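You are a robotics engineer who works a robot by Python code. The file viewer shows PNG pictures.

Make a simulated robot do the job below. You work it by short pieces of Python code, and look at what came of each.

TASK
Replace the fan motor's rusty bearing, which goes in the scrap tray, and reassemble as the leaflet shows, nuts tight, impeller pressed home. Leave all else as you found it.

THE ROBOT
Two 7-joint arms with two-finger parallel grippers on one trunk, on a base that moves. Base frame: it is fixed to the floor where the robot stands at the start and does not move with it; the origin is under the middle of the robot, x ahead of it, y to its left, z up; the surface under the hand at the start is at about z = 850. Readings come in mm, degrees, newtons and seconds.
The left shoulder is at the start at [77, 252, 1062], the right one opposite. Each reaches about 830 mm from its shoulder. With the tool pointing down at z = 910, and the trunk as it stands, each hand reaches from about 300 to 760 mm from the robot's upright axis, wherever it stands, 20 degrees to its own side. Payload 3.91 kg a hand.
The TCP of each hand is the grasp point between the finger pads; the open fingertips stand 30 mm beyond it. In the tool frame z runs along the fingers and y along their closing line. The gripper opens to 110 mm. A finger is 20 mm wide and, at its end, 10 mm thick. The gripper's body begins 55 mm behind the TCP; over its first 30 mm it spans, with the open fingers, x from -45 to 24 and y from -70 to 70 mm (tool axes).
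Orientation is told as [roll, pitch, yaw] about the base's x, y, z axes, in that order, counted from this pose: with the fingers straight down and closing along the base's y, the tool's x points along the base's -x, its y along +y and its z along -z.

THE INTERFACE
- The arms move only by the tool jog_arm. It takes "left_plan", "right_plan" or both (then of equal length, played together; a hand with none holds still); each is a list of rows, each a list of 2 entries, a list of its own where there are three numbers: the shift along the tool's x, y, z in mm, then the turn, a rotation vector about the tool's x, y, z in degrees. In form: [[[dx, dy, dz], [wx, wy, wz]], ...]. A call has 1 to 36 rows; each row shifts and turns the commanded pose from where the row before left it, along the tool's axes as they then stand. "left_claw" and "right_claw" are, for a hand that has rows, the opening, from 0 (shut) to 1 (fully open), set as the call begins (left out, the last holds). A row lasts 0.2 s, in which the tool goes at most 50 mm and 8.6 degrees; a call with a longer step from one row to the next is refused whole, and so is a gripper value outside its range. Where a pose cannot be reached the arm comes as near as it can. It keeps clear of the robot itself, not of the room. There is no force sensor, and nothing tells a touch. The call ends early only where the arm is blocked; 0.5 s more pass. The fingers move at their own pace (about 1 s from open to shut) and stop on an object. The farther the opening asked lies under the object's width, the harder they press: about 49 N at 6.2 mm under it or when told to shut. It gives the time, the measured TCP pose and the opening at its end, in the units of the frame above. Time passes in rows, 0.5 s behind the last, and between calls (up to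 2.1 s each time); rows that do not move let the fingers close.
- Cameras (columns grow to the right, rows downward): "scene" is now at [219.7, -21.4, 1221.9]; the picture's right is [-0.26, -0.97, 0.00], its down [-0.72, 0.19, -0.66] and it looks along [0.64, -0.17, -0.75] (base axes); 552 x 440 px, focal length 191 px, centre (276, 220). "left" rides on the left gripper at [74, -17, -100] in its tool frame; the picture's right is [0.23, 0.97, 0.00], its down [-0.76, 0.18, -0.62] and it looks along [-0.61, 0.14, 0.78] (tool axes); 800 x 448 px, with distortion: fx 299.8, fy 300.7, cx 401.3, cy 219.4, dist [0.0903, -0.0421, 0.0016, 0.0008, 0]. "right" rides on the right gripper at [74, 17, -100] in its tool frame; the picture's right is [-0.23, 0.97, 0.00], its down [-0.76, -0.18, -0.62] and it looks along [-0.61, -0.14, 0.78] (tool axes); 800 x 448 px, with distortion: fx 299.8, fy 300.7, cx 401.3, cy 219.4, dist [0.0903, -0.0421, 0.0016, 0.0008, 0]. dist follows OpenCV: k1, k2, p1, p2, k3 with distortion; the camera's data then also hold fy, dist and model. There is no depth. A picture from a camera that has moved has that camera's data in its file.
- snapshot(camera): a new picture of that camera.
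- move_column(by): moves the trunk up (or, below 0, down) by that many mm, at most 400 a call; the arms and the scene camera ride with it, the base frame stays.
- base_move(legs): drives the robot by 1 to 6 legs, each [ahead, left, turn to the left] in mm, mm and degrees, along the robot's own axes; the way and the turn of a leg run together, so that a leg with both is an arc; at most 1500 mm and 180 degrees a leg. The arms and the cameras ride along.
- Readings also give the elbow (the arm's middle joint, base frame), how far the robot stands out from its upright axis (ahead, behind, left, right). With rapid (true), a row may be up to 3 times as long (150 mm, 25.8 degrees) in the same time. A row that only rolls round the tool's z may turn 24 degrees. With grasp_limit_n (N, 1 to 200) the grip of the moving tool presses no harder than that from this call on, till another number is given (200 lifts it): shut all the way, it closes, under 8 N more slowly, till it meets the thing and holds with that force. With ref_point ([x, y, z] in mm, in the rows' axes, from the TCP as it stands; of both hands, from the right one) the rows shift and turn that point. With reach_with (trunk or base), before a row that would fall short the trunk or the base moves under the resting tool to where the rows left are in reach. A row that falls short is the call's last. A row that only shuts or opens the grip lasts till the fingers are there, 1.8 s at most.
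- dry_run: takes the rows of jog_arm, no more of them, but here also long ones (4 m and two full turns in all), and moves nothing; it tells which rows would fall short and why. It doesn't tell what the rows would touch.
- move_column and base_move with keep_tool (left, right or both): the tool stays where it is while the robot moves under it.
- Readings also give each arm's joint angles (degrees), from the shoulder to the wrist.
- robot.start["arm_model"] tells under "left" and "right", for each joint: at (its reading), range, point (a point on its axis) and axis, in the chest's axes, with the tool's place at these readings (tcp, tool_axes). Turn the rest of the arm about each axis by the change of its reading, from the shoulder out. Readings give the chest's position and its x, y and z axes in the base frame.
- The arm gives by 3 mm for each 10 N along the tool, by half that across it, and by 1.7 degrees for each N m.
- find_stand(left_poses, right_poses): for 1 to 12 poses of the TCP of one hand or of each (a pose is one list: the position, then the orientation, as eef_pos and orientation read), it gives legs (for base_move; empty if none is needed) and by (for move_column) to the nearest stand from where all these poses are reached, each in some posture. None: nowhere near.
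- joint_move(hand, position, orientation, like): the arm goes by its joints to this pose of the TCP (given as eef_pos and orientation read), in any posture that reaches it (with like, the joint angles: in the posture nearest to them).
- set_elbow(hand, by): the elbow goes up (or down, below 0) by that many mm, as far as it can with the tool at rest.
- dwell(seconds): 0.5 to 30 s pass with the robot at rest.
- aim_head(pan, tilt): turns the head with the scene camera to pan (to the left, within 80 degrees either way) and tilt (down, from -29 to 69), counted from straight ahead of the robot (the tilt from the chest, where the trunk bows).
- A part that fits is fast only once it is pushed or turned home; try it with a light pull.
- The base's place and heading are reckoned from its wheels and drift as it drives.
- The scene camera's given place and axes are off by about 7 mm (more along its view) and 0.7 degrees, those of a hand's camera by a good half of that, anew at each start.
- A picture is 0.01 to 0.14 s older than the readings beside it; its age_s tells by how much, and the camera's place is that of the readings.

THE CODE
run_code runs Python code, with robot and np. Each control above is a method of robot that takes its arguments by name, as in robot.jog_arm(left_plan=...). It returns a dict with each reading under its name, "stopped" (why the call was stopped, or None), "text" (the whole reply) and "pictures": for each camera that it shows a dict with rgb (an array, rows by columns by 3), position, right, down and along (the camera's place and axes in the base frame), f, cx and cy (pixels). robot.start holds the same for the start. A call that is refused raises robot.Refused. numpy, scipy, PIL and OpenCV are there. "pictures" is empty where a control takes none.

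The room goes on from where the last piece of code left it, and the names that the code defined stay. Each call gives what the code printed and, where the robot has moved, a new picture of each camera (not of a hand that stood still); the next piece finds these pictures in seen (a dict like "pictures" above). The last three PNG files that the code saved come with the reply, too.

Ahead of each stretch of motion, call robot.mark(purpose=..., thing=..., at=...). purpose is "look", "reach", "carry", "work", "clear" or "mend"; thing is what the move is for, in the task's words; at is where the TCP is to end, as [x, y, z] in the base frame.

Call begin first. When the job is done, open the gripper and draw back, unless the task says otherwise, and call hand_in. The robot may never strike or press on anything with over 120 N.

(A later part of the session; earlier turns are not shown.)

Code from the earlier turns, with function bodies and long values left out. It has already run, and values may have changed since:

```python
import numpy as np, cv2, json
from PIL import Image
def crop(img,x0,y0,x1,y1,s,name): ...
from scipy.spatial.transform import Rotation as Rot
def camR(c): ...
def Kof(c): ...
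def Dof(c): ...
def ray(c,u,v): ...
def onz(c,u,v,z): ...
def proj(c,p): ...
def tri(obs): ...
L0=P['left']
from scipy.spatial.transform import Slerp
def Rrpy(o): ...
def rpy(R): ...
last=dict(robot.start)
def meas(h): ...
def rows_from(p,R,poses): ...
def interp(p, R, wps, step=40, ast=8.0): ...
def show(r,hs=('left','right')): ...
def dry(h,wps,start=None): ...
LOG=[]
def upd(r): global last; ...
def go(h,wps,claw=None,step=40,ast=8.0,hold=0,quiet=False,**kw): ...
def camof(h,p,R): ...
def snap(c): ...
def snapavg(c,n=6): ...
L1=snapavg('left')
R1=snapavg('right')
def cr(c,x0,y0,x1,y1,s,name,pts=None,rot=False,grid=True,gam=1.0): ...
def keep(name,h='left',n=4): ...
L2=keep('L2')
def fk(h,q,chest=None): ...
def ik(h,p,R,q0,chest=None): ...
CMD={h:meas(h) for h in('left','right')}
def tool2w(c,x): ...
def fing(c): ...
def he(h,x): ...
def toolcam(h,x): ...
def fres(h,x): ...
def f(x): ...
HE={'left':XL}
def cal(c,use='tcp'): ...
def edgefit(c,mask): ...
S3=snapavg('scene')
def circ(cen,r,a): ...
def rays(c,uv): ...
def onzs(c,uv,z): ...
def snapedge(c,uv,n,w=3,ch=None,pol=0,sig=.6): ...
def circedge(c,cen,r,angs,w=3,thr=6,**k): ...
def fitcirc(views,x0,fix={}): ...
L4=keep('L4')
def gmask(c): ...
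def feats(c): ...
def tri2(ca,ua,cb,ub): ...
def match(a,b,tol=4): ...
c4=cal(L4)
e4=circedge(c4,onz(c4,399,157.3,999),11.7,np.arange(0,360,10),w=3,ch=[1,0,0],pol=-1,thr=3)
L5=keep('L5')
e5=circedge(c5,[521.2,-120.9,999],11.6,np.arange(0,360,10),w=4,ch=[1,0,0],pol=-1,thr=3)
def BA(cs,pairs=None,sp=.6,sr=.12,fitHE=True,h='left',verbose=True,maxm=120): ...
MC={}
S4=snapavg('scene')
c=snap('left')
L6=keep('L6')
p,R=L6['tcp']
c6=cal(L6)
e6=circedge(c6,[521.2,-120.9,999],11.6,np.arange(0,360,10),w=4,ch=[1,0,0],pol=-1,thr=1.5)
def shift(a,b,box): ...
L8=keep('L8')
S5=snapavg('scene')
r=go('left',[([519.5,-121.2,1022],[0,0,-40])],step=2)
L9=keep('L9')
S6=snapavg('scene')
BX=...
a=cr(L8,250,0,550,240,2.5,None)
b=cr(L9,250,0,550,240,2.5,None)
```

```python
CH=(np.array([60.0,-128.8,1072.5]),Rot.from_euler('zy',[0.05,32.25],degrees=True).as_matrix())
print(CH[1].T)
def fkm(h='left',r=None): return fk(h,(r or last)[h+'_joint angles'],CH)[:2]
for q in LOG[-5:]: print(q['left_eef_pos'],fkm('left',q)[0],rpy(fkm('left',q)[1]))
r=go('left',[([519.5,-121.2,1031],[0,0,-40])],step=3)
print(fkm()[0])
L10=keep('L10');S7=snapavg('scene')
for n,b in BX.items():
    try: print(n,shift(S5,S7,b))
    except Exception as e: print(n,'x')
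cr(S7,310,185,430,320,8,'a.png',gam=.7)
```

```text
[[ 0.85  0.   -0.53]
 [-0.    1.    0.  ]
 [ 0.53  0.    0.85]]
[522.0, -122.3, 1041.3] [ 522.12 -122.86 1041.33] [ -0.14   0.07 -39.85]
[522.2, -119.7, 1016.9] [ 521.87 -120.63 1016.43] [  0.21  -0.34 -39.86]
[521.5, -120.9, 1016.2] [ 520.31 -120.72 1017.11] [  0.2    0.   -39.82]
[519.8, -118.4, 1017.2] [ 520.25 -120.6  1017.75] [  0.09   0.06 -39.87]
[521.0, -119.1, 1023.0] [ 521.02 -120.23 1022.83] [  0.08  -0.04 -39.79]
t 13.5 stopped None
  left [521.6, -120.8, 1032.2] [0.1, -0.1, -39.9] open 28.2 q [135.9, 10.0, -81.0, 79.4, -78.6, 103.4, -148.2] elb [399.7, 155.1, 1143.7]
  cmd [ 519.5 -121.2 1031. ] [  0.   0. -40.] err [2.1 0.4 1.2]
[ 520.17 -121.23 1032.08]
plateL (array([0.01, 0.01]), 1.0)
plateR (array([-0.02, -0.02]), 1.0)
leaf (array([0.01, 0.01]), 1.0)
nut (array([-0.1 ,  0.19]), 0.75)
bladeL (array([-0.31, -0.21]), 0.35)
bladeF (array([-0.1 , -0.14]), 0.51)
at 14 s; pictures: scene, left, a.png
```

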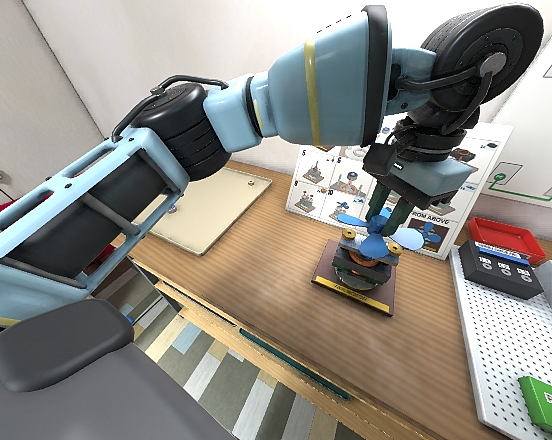

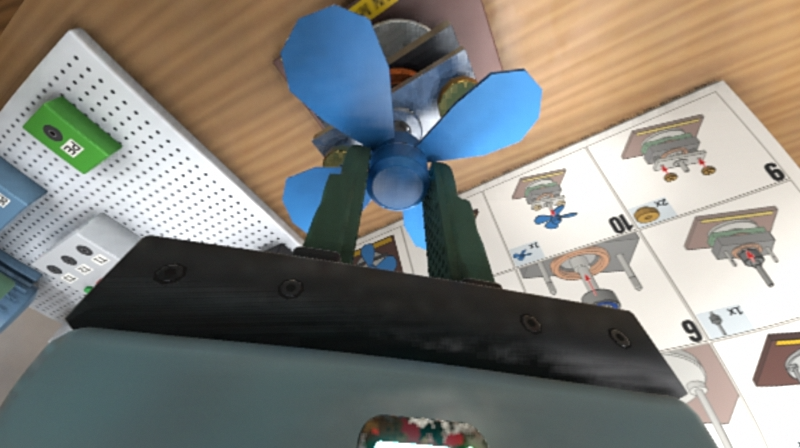

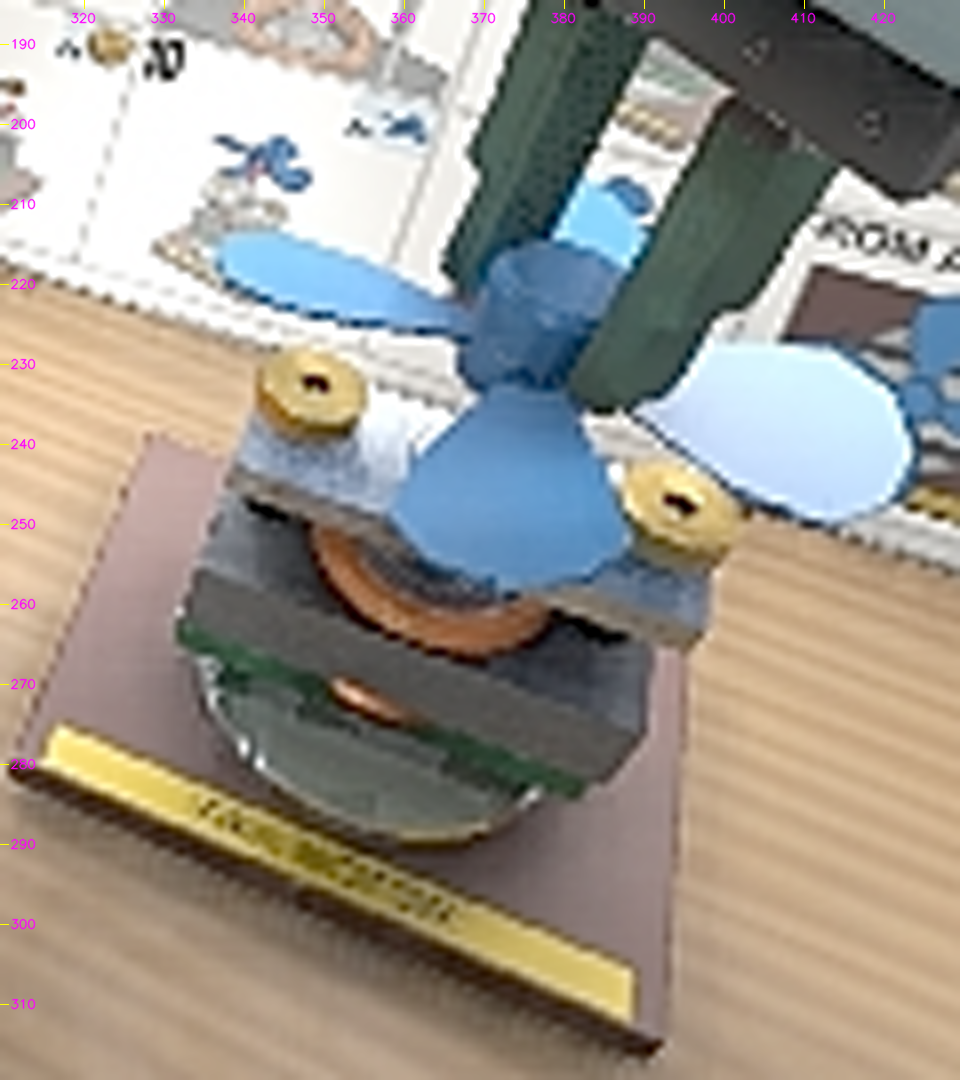

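```python
r=go('left',[([519.5,-121.2,1046],[0,0,-40],5),([519.5,-121.2,1066],[0,0,-40],10)])
print(fkm()[0])
L11=keep('L11');S8=snapavg('scene')
cr(S8,310,170,440,320,8,'a.png',gam=.7)
cr(L11,300,20,500,220,6,'b.png',gam=.7)
cr(R1,680,100,800,220,9,'c.png',gam=.7)
```

```text
t 14.9 stopped None
  left [520.2, -119.3, 1067.9] [0.1, -0.1, -39.9] open 28.2 q [140.4, 9.2, -82.2, 75.7, -74.6, 104.4, -150.1] elb [392.2, 150.3, 1174.2]
  cmd [ 519.5 -121.2 1066. ] [  0.   0. -40.] err [0.7 1.9 1.9]
[ 521.55 -119.93 1063.63]
at 15 s; pictures: scene, left, a.png, b.png, c.png
```

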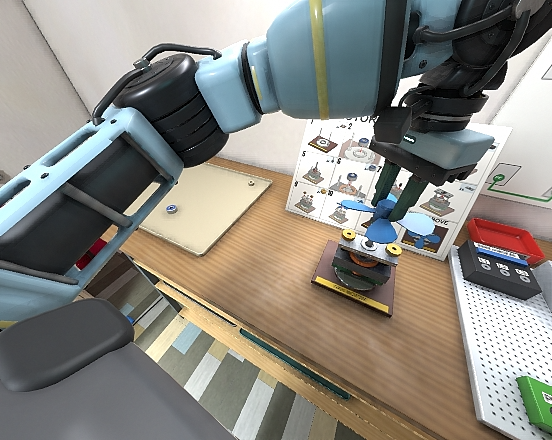

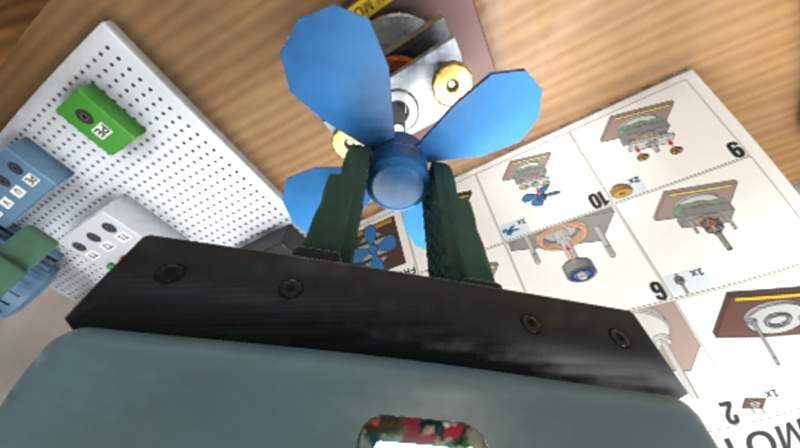

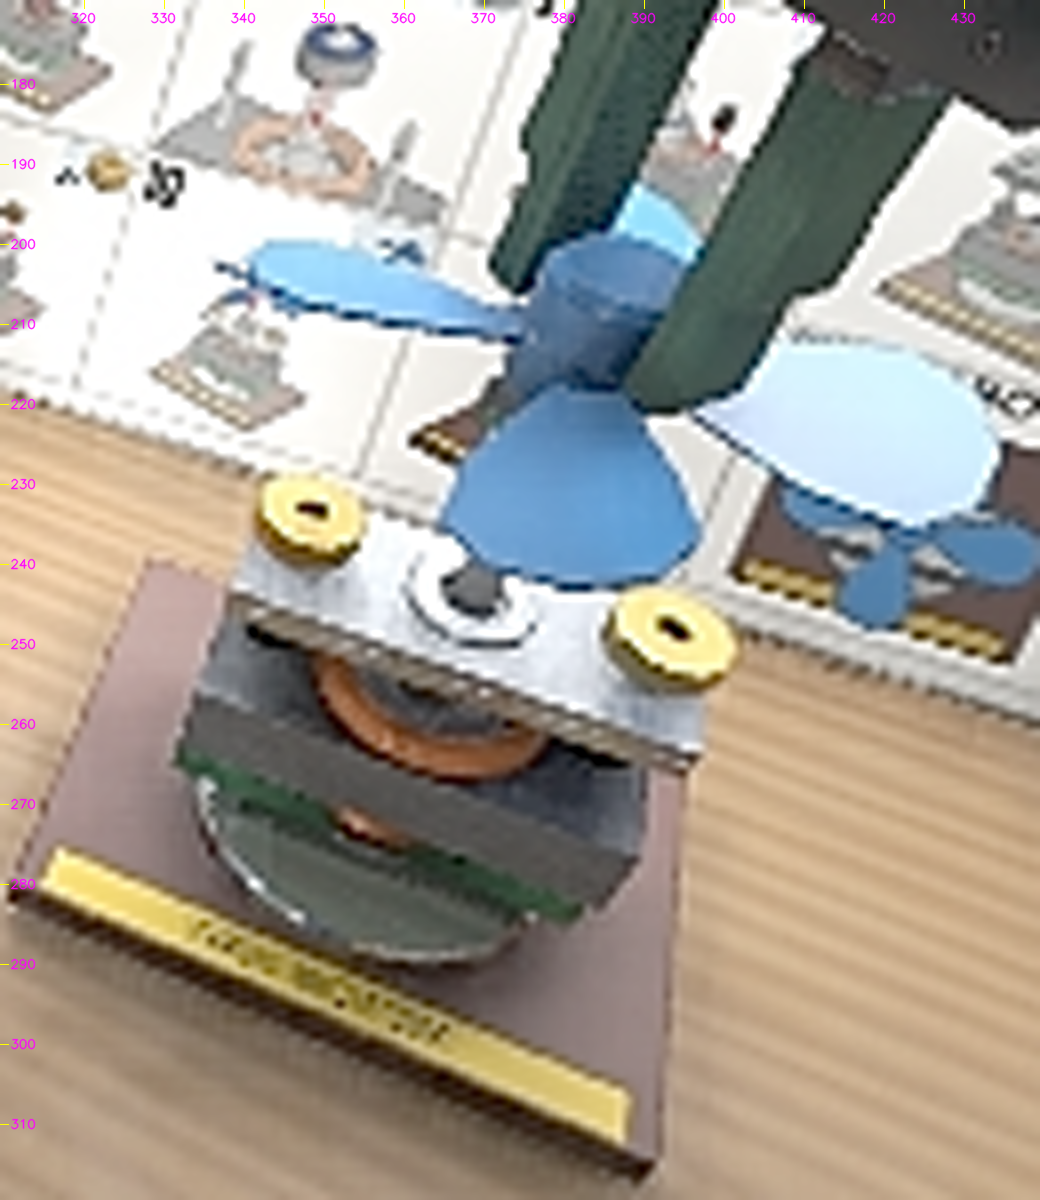

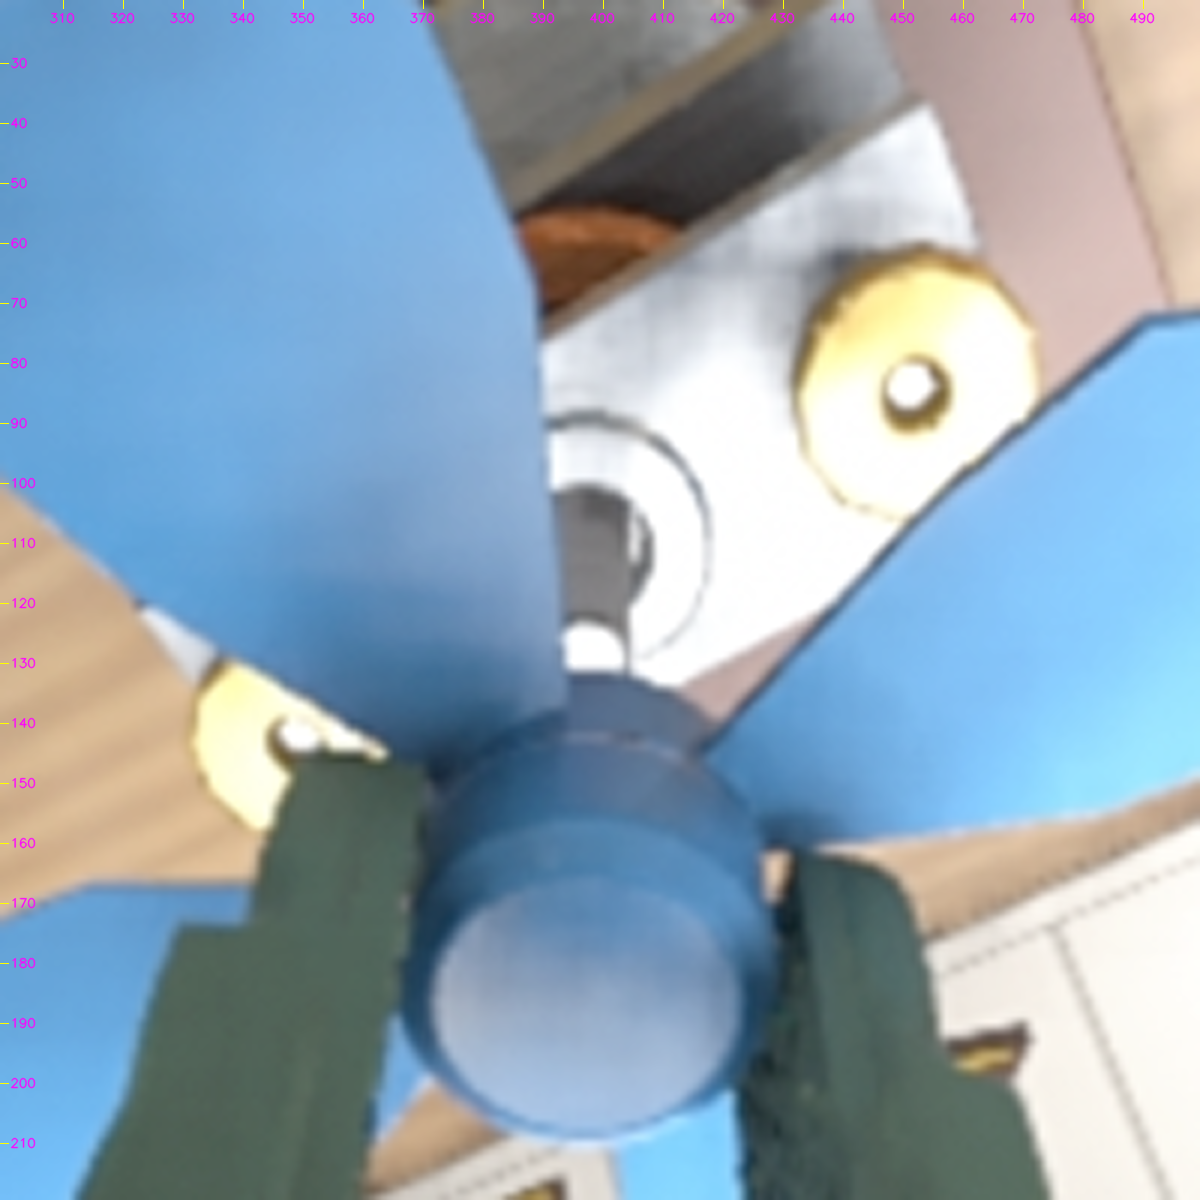

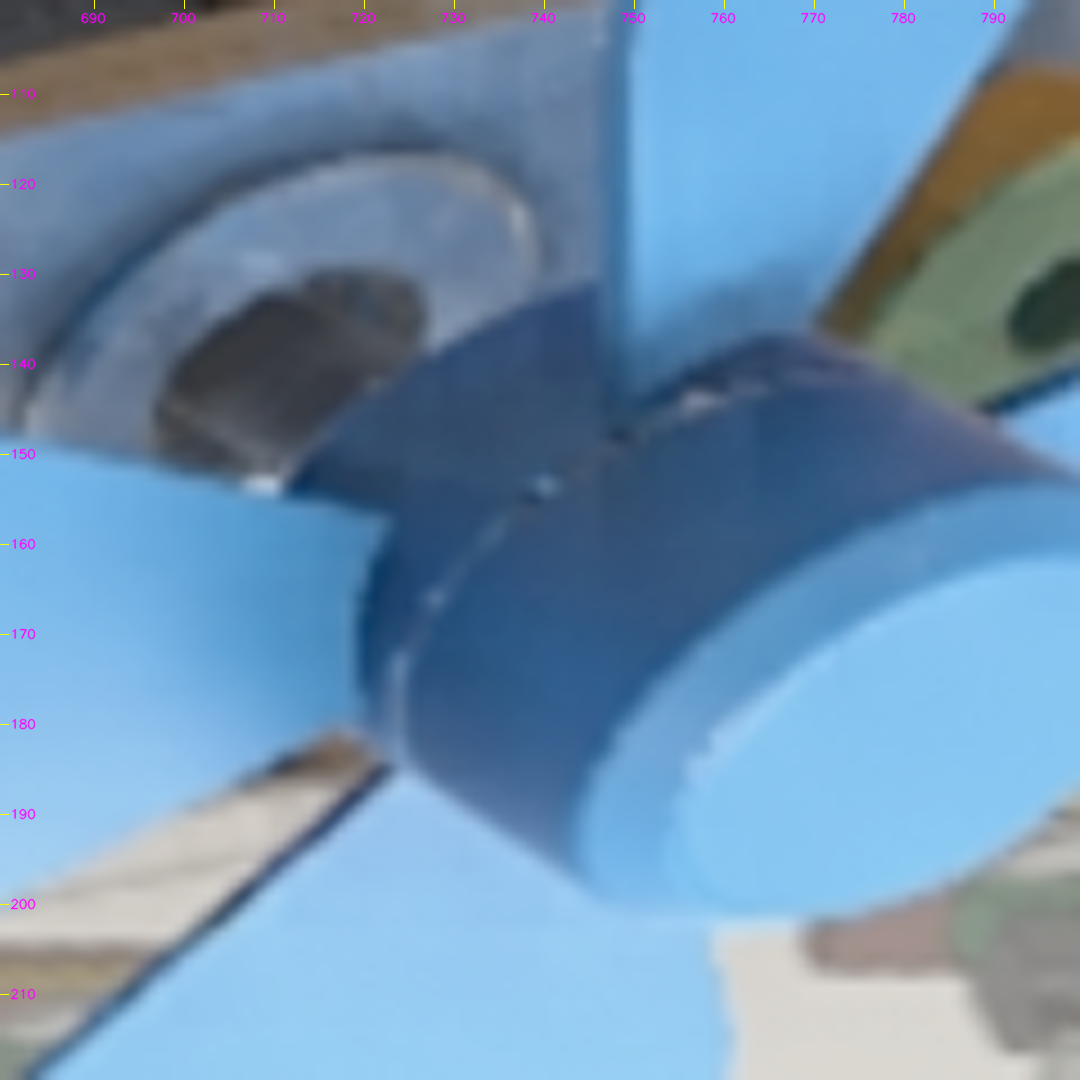

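```python
print(last['chest position'],last['chest axes'])
tc=toolcam('left',HE['left']);tc['rgb']=L11['rgb']
et=circedge(tc,onz(tc,397.6,186.8,14),11.4,np.arange(0,360,10),w=3,ch=[1,0,0],pol=-1,thr=1.5)
for z in(10,12,14,16,18):print(fitcirc([(tc,et)],[0,0,z,11],{2:z}))
pts=np.vstack([proj(tc,circ([0,0,z],14.1,np.arange(-120,120,10))) for z in(17,30,44)]+[et])
cr(L11,340,110,460,220,10,'a.png',pts=pts,gam=.7)
C,x=BA([L0,L1,L2,L4,L8,L11])
for i,j in[(0,1),(1,2),(1,3),(3,5),(4,5),(1,4),(1,5)]:
    key=(C[i]['name'],C[j]['name'])
    if key in MC and len(MC[key][0]):
        X,e,_,_=tri2(C[i],MC[key][0],C[j],MC[key][1]);k=(X[:,0]<630)&(X[:,1]>-30)&(np.abs(e)<.5)
        print(key,k.sum(),np.sort(X[k,2]).round(0)[:30])
cr(L0,125,20,340,200,6,'b.png',gam=.7)
cr(L8,250,0,530,180,5,'c.png',gam=.7)
```

```text
[60.1, -128.4, 1075.2] [[0.8471, 0.001, -0.5314], [-0.0011, 1.0, 0.0], [0.5314, 0.0005, 0.8471]]
(array([ 3.73, -0.75, 10.  , 10.81]), np.float64(0.17))
(array([ 2.48, -0.49, 12.  , 11.01]), np.float64(0.18))
(array([ 1.22, -0.23, 14.  , 11.2 ]), np.float64(0.18))
(array([-0.03,  0.04, 16.  , 11.4 ]), np.float64(0.18))
(array([-1.28,  0.3 , 18.  , 11.59]), np.float64(0.19))
HE [ 0.11  2.64 -0.71 -0.38 -0.09  0.19 -0.39 -0.29  0.55] pairs [(0, 1, 8), (0, 2, 6), (0, 3, 5), (0, 4, 8), (0, 5, 13), (1, 2, 87), (1, 3, 78), (1, 4, 65), (1, 5, 69), (2, 3, 120), (2, 4, 120), (2, 5, 120), (3, 4, 120), (3, 5, 120), (4, 5, 120)]
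  L0 [ 0.41  0.11  0.4   0.08 -0.11 -0.  ]
  L1 [-0.59  1.14  0.23  0.05 -0.08  0.02]
  L2 [-0.53  1.37 -1.41  0.01  0.05  0.1 ]
  L4 [-0.16 -0.26  0.73  0.07  0.   -0.09]
  L8 [ 0.08 -1.98  0.87 -0.03 -0.06 -0.03]
  L11 [ 0.78 -0.37 -0.82 -0.11  0.2   0.  ]
('L0', 'L1') 0 []
('L1', 'L2') 0 []
('L1', 'L4') 0 []
('L4', 'L11') 0 []
('L8', 'L11') 2 [855. 856.]
('L1', 'L8') 0 []
('L1', 'L11') 0 []
at 15 s; pictures: a.png, b.png, c.png
```

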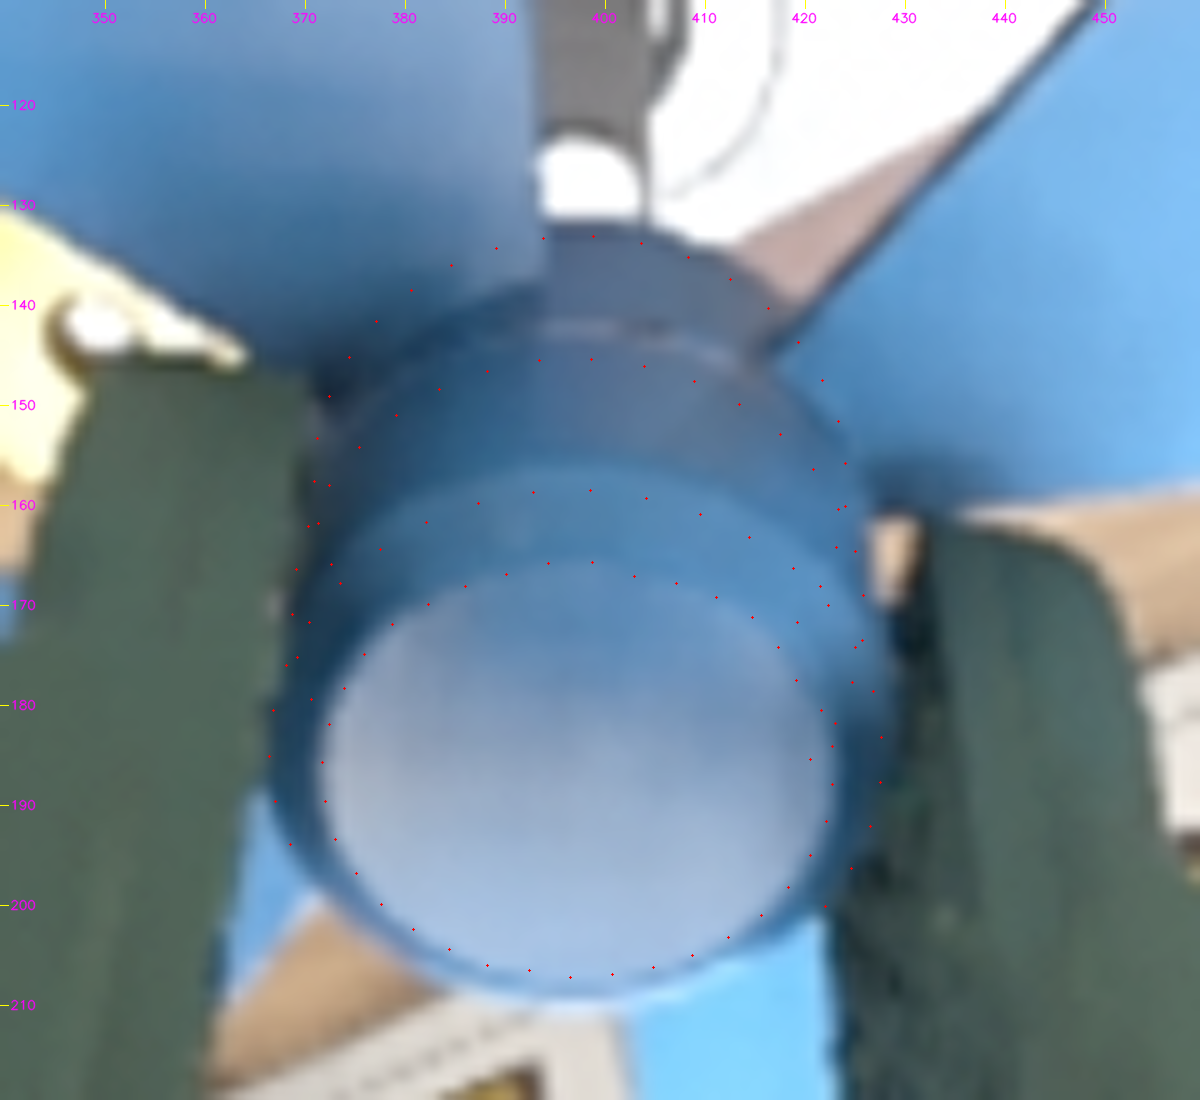

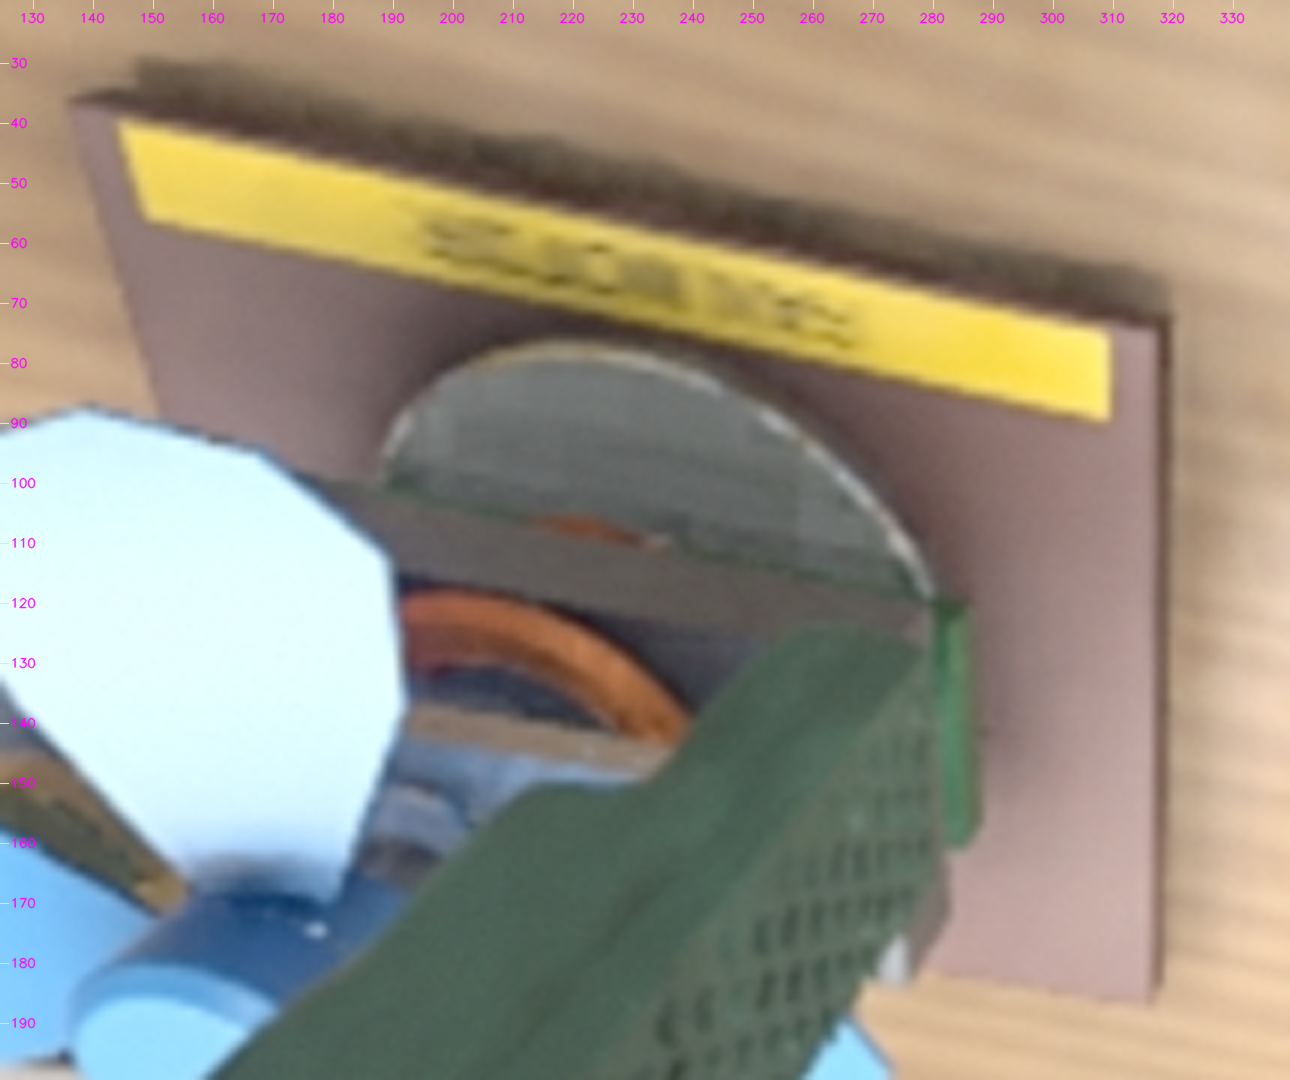

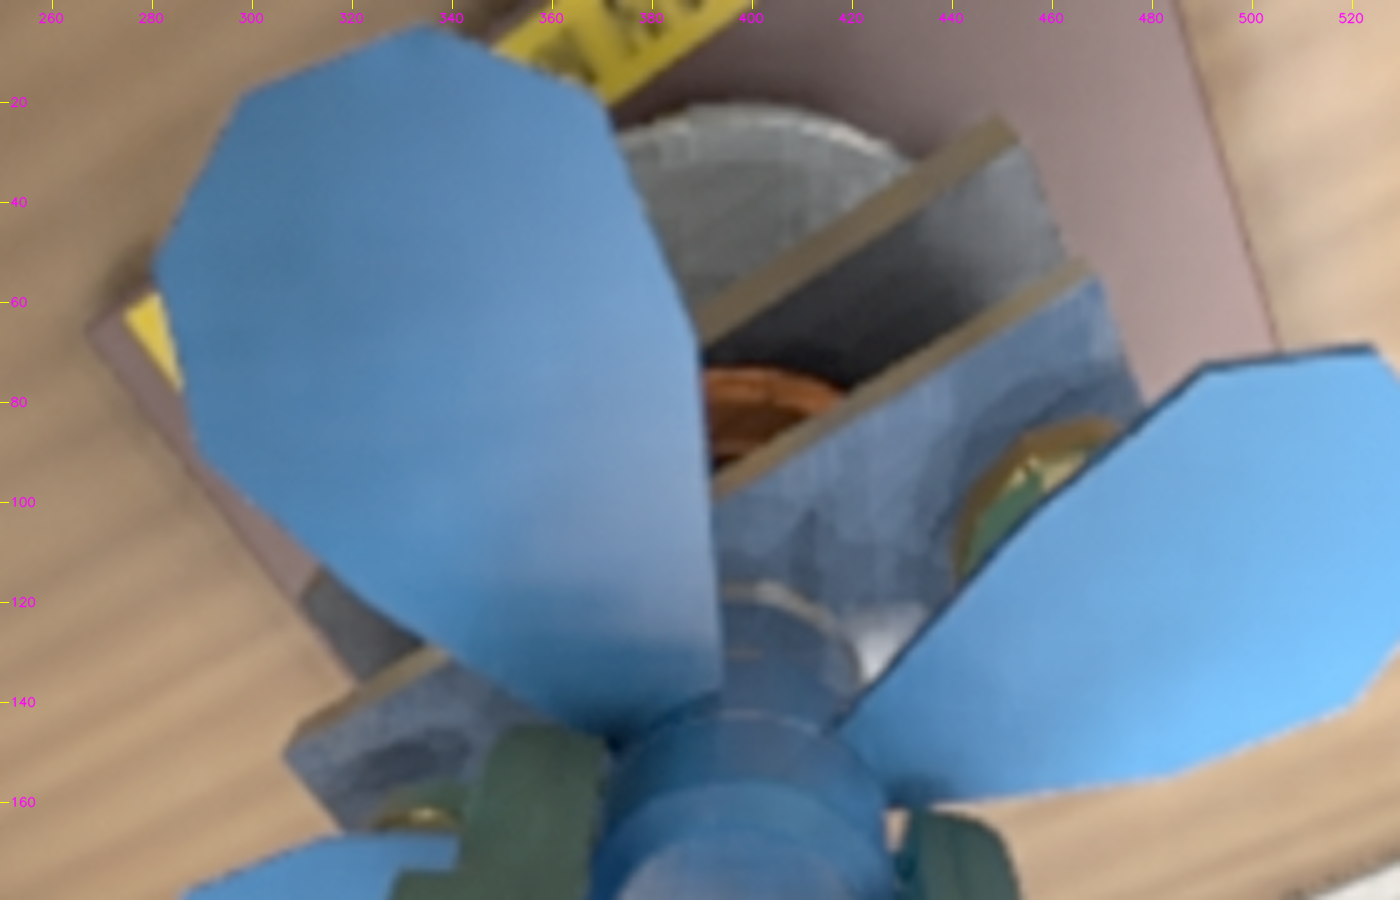

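```python
def fkm(h='left',r=None):
    r=r or last;return fk(h,r[h+'_joint angles'],(np.array(r['chest position']),np.array(r['chest axes']).T))[:2]
def flow(p,R,wps,vmax=42,amax=8.0,rad=35,v0=14,v1=10):
    """rounded polyline; wps=(pos,rpy); orientation blends between waypoints"""
    pts=[np.array(p,float)]+[np.array(w[0],float) for w in wps];Rs=[R]+[Rrpy(w[1]) for w in wps]
    dense=[];par=[]
    n=len(pts)
    def seg(a,b,ta,tb):
        for s in np.linspace(0,1,40,endpoint=False): dense.append(a+(b-a)*s);par.append(ta+(tb-ta)*s)
    cur=pts[0];tc_=0
    for i in range(1,n):
        if i<n-1:
            l0=np.linalg.norm(pts[i]-pts[i-1]);l1=np.linalg.norm(pts[i+1]-pts[i])
            rr=wps[i-1][2] if len(wps[i-1])>2 else rad
            r0=min(rr,l0*.5);r1=min(rr,l1*.5)
            a=pts[i]+(pts[i-1]-pts[i])*r0/l0;b=pts[i]+(pts[i+1]-pts[i])*r1/l1;ta=i-r0/l0;tb=i+r1/l1
            seg(cur,a,tc_,ta)
            for s in np.linspace(0,1,30,endpoint=False):
                dense.append((1-s)**2*a+2*s*(1-s)*pts[i]+s*s*b);par.append((1-s)**2*ta+2*s*(1-s)*i+s*s*tb)
            cur=b;tc_=tb
        else: seg(cur,pts[i],tc_,i);dense.append(pts[i]);par.append(i)
    dense=np.array(dense);par=np.array(par)
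    sl=Slerp(np.arange(n),Rot.from_matrix(np.array(Rs)));RR=sl(np.clip(par,0,n-1))
    ds=np.linalg.norm(np.diff(dense,axis=0),axis=1);da=np.degrees((RR[:-1].inv()*RR[1:]).magnitude())
    S=np.r_[0,np.cumsum(ds)];sm=(S[1:]+S[:-1])/2
    v=np.minimum(vmax,np.minimum(np.sqrt(v0**2+2*14*sm),np.sqrt(v1**2+2*10*(S[-1]-sm))))
    T=np.r_[0,np.cumsum(np.maximum(ds/v,da/amax)+1e-9)];N=int(np.ceil(T[-1]))
    out=[]
    for k in range(1,N+1):
        t=T[-1]*k/N;out.append((np.array([np.interp(t,T,dense[:,j]) for j in range(3)]),sl(float(np.clip(np.interp(t,T,par),0,n-1))).as_matrix()))
    return out
def play(h,poses,claw=None,quiet=False,check=True,**kw):
    p,R=CMD[h];rows=rows_from(p,R,poses);assert len(rows)<=36,len(rows)
    if check:
        t=robot.dry_run(**{h+'_plan':rows})['text']
        if 'every row is in reach' not in t: raise RuntimeError('dry run: '+t)
    a={h+'_plan':rows}
    if claw is not None: a[h+'_claw']=float(np.clip(claw/110.,0,1))
    r=upd(robot.jog_arm(**a,**kw));CMD[h]=poses[-1];LOG.append(r)
    bad=[l for l in r['text'].split('\n') if 'reach' in l or 'block' in l or 'stop' in l]
    if not quiet or r['stopped'] or bad:
        m=meas(h);k=fkm(h)
        print('t %.1f'%r['clock'],h,'cmd',CMD[h][0].round(1),rpy(CMD[h][1]).round(1),'err',(m[0]-CMD[h][0]).round(1),'fk',(k[0]-CMD[h][0]).round(1),'rot',Rot.from_matrix(m[1]@CMD[h][1].T).as_rotvec(degrees=True).round(1),'open',r[h+'_opening'],'q7',r[h+'_joint angles'][6],r['stopped'] or '',*bad)
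    if r['stopped'] or bad: raise RuntimeError('short: '+r['text'])
    return r
def fl(h,wps,claw=None,pre=[],post=[],fkw={},**kw):
    p,R=CMD[h];a=interp(p,R,pre) if pre else []
    if a:p,R=a[-1]
    a+=flow(p,R,wps,**fkw)
    if post:a+=interp(*a[-1],post)
    return play(h,a,claw,**kw)
def ln(h,wps,claw=None,step=40,ast=8.0,hold=0,**kw):
    a=interp(*CMD[h],wps,step,ast);return play(h,a+[a[-1]]*hold,claw,**kw)
def grip(h,w,**kw): return play(h,[CMD[h]],w,check=False,**kw)
robot.mark(purpose="carry",thing="impeller",at=[555,125,896])
r=fl('left',[([545,60,1060],[0,0,-10],70),([555,125,960],[0,0,3]),([555,125,903],[0,0,3])])
L12=keep('L12');S9=snapavg('scene');cr(S9,200,130,340,260,8,'a.png',gam=.8)
```

```text
t 17.5 left cmd [555. 125. 903.] [0. 0. 3.] err [0.7 1.5 1.1] fk [1.7 1.9 1. ] rot [ 0.2  0.1 -0. ] open 28.2 q7 -128.2
at 18 s; pictures: scene, left, a.png
```

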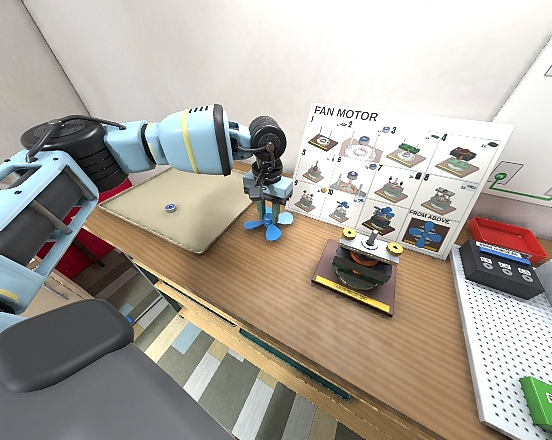

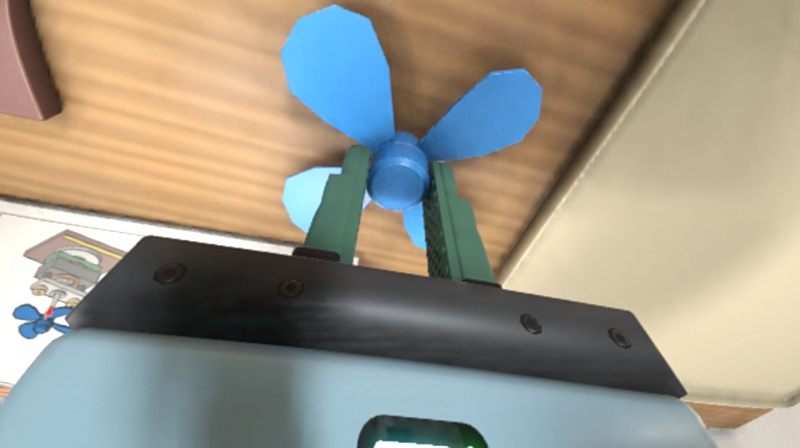

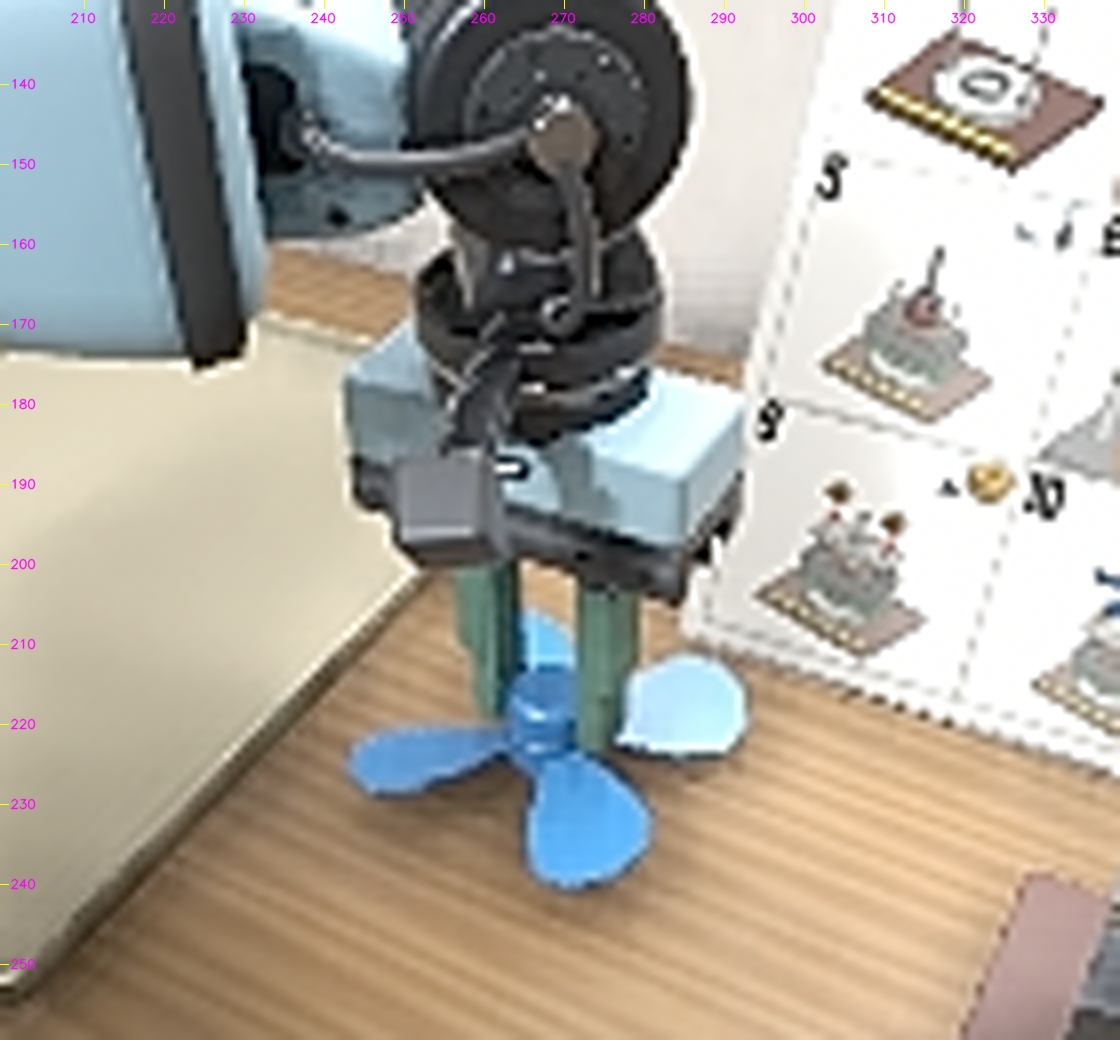

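```python
def zerr(h='left'): return (0.7*fkm(h)[0][2]+0.3*meas(h)[0][2])-CMD[h][0][2]
def land(h,z0,zmin,dz=2.0,thr=1.0,step=4):
    base=zerr(h);p,R=CMD[h];o=rpy(R);z=z0
    while True:
        ln(h,[([p[0],p[1],z],o)],step=step,check=False);e=zerr(h)-base
        if e>thr or z<=zmin: print('landed' if e>thr else 'NO CONTACT',z+e);return z+e
        z-=dz
zl=land('left',895,887,dz=2.5)
L13=keep('L13');print(shift(L12,L13,(370,150,428,205)),shift(L12,L13,(470,80,545,130)))
```

```text
t 18.3 left cmd [555. 125. 895.] [0. 0. 3.] err [1.9 1.1 0.9] fk [2.4 1.2 2. ] rot [ 0.2  0.  -0. ] open 28.2 q7 -128.1 
t 18.8 left cmd [555.  125.  892.5] [0. 0. 3.] err [2.1 2.3 0.4] fk [2.3 1.2 2.2] rot [ 0.2  0.  -0. ] open 28.2 q7 -128.1 
t 19.2 left cmd [555. 125. 890.] [0. 0. 3.] err [2.  2.2 2.4] fk [2.  1.4 3.3] rot [ 0.  -0.2 -0. ] open 28.2 q7 -128.1 
landed 892.0100943284515
(array([ 0.02, -0.01]), 0.99) (array([-0.17,  0.63]), 0.96)
at 19 s; pictures: scene, left
```

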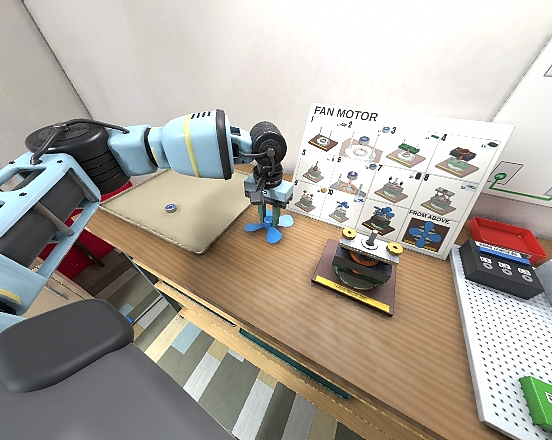

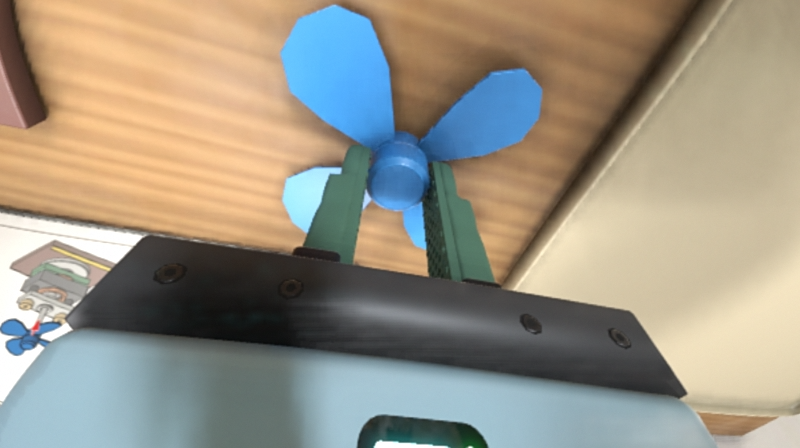

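```python
def onx(c,u,v,x):
    o,d=ray(c,u,v);return o+d*(x-o[0])/d[0]
for u,v in[(347.5,143),(331,139.5),(325,143),(315,168),(300,168),(277,215),(265,238)]: print((u,v),onx(tc,u,v,9.6)+[0,24.9,0])
for u,v in[(452.7,165.7),(466,168),(471,172),(480,201),(492,205),(505,235),(527,285)]: print((u,v),onx(tc,u,v,9.6)-[0,24.9,0])
c11=cal(L11)
print(tri([(c11,451.7,85.5),(S8,348.5,233.2)]),tri([(c11,348.7,143),(S8,393.7,248.2)]))
for z in(955,960,965):print(z,onz(c11,451.7,85.5,z),onz(c11,348.7,143,z))
for z in(975,980,985,990):print(z,onz(c11,398.3,128.5,z))
PL={'impeller':dict(p=np.array([555,125,891.5]),yaw=3,src=np.array([519.5,-121.2,1017]),syaw=-40)}
robot.mark(purpose="clear",thing="impeller",at=[555,125,930])
ln('left',[([555,125,892],[0,0,3])],claw=42,hold=1,check=False)
L14=keep('L14');print(shift(L13,L14,(375,150,425,205)),shift(L13,L14,(470,80,545,130)))
```

```text
(347.5, 143) [ 9.6  -0.76 30.11]
(331, 139.5) [ 9.6  -8.24 30.  ]
(325, 143) [  9.6  -10.05  25.36]
(315, 168) [ 9.6  -9.63  3.1 ]
(300, 168) [  9.6  -14.68   0.98]
(277, 215) [  9.6  -14.17 -27.77]
(265, 238) [  9.6  -14.12 -38.09]
(452.7, 165.7) [ 9.6   0.52 29.71]
(466, 168) [ 9.6   7.4  30.17]
(471, 172) [ 9.6   9.38 27.04]
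(480, 201) [9.6  8.64 2.65]
(492, 205) [ 9.6  13.62  1.33]
(505, 235) [  9.6   13.91 -17.33]
(527, 285) [  9.6   14.26 -40.17]
(array([520.29, -77.77, 957.25]), [array([ 2.6, -1.4]), array([0.9, 0.3])]) (array([ 521.88, -159.7 ,  959.39]), [array([ 1.5, -1.3]), array([0.9, 0. ])])
955 [520.99 -79.52 955.  ] [ 523.64 -162.83  955.  ]
960 [519.43 -79.63 960.  ] [ 522.02 -160.99  960.  ]
965 [517.86 -79.74 965.  ] [ 520.39 -159.14  965.  ]
975 [ 523.41 -120.6   975.  ]
980 [ 521.62 -119.66  980.  ]
985 [ 519.83 -118.72  985.  ]
990 [ 518.04 -117.78  990.  ]
t 19.9 left cmd [555. 125. 892.] [0. 0. 3.] err [-1.   1.   1.1] fk [1.6 1.2 1.5] rot [ 0.  -0.2 -0. ] open 42.3 q7 -128.0 
(array([-1.  ,  1.34]), 0.88) (array([-0.67,  1.07]), 0.98)
at 20 s; pictures: scene, left
```

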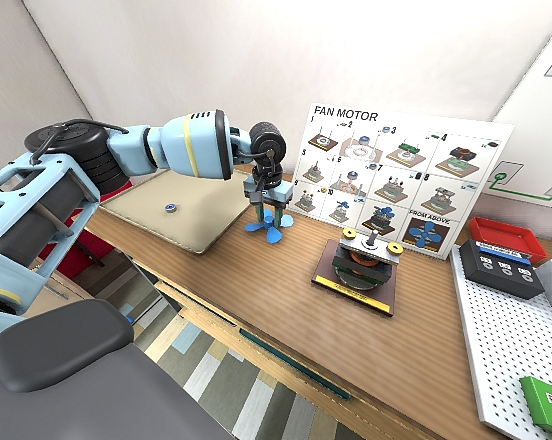

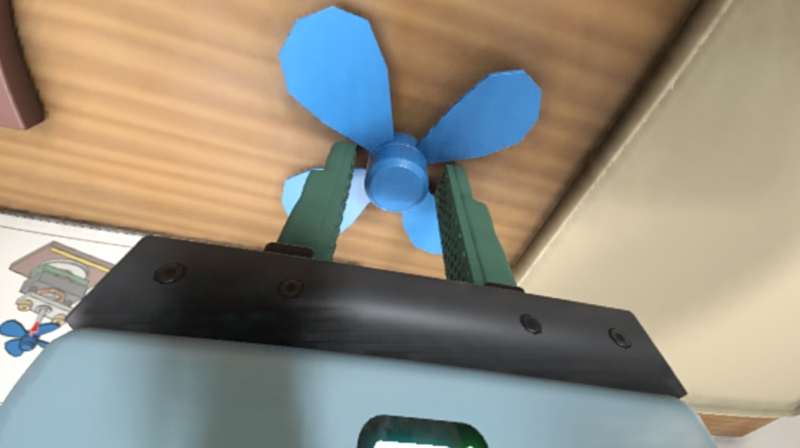

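```python
robot.mark(purpose="reach",thing="left nut",at=[519,-80,983])
r=fl('left',[([555,125,945],[0,0,3],20),([528,0,1035],[0,0,-30],60),([518.5,-80.3,1020],[0,0,-50])],claw=42)
L15=keep('L15');cr(L15,290,40,490,240,6,'a.png',gam=1.2)
S10=snapavg('scene');cr(S10,310,190,430,320,8,'b.png')
```

```text
t 22.3 left cmd [ 518.5  -80.3 1020. ] [  0.   0. -50.] err [ 1.5  1.3 -0.2] fk [2.3 0.6 1.2] rot [ 0.2 -0.1  0.3] open 42.3 q7 -159.5
at 22 s; pictures: scene, left, a.png, b.png
```

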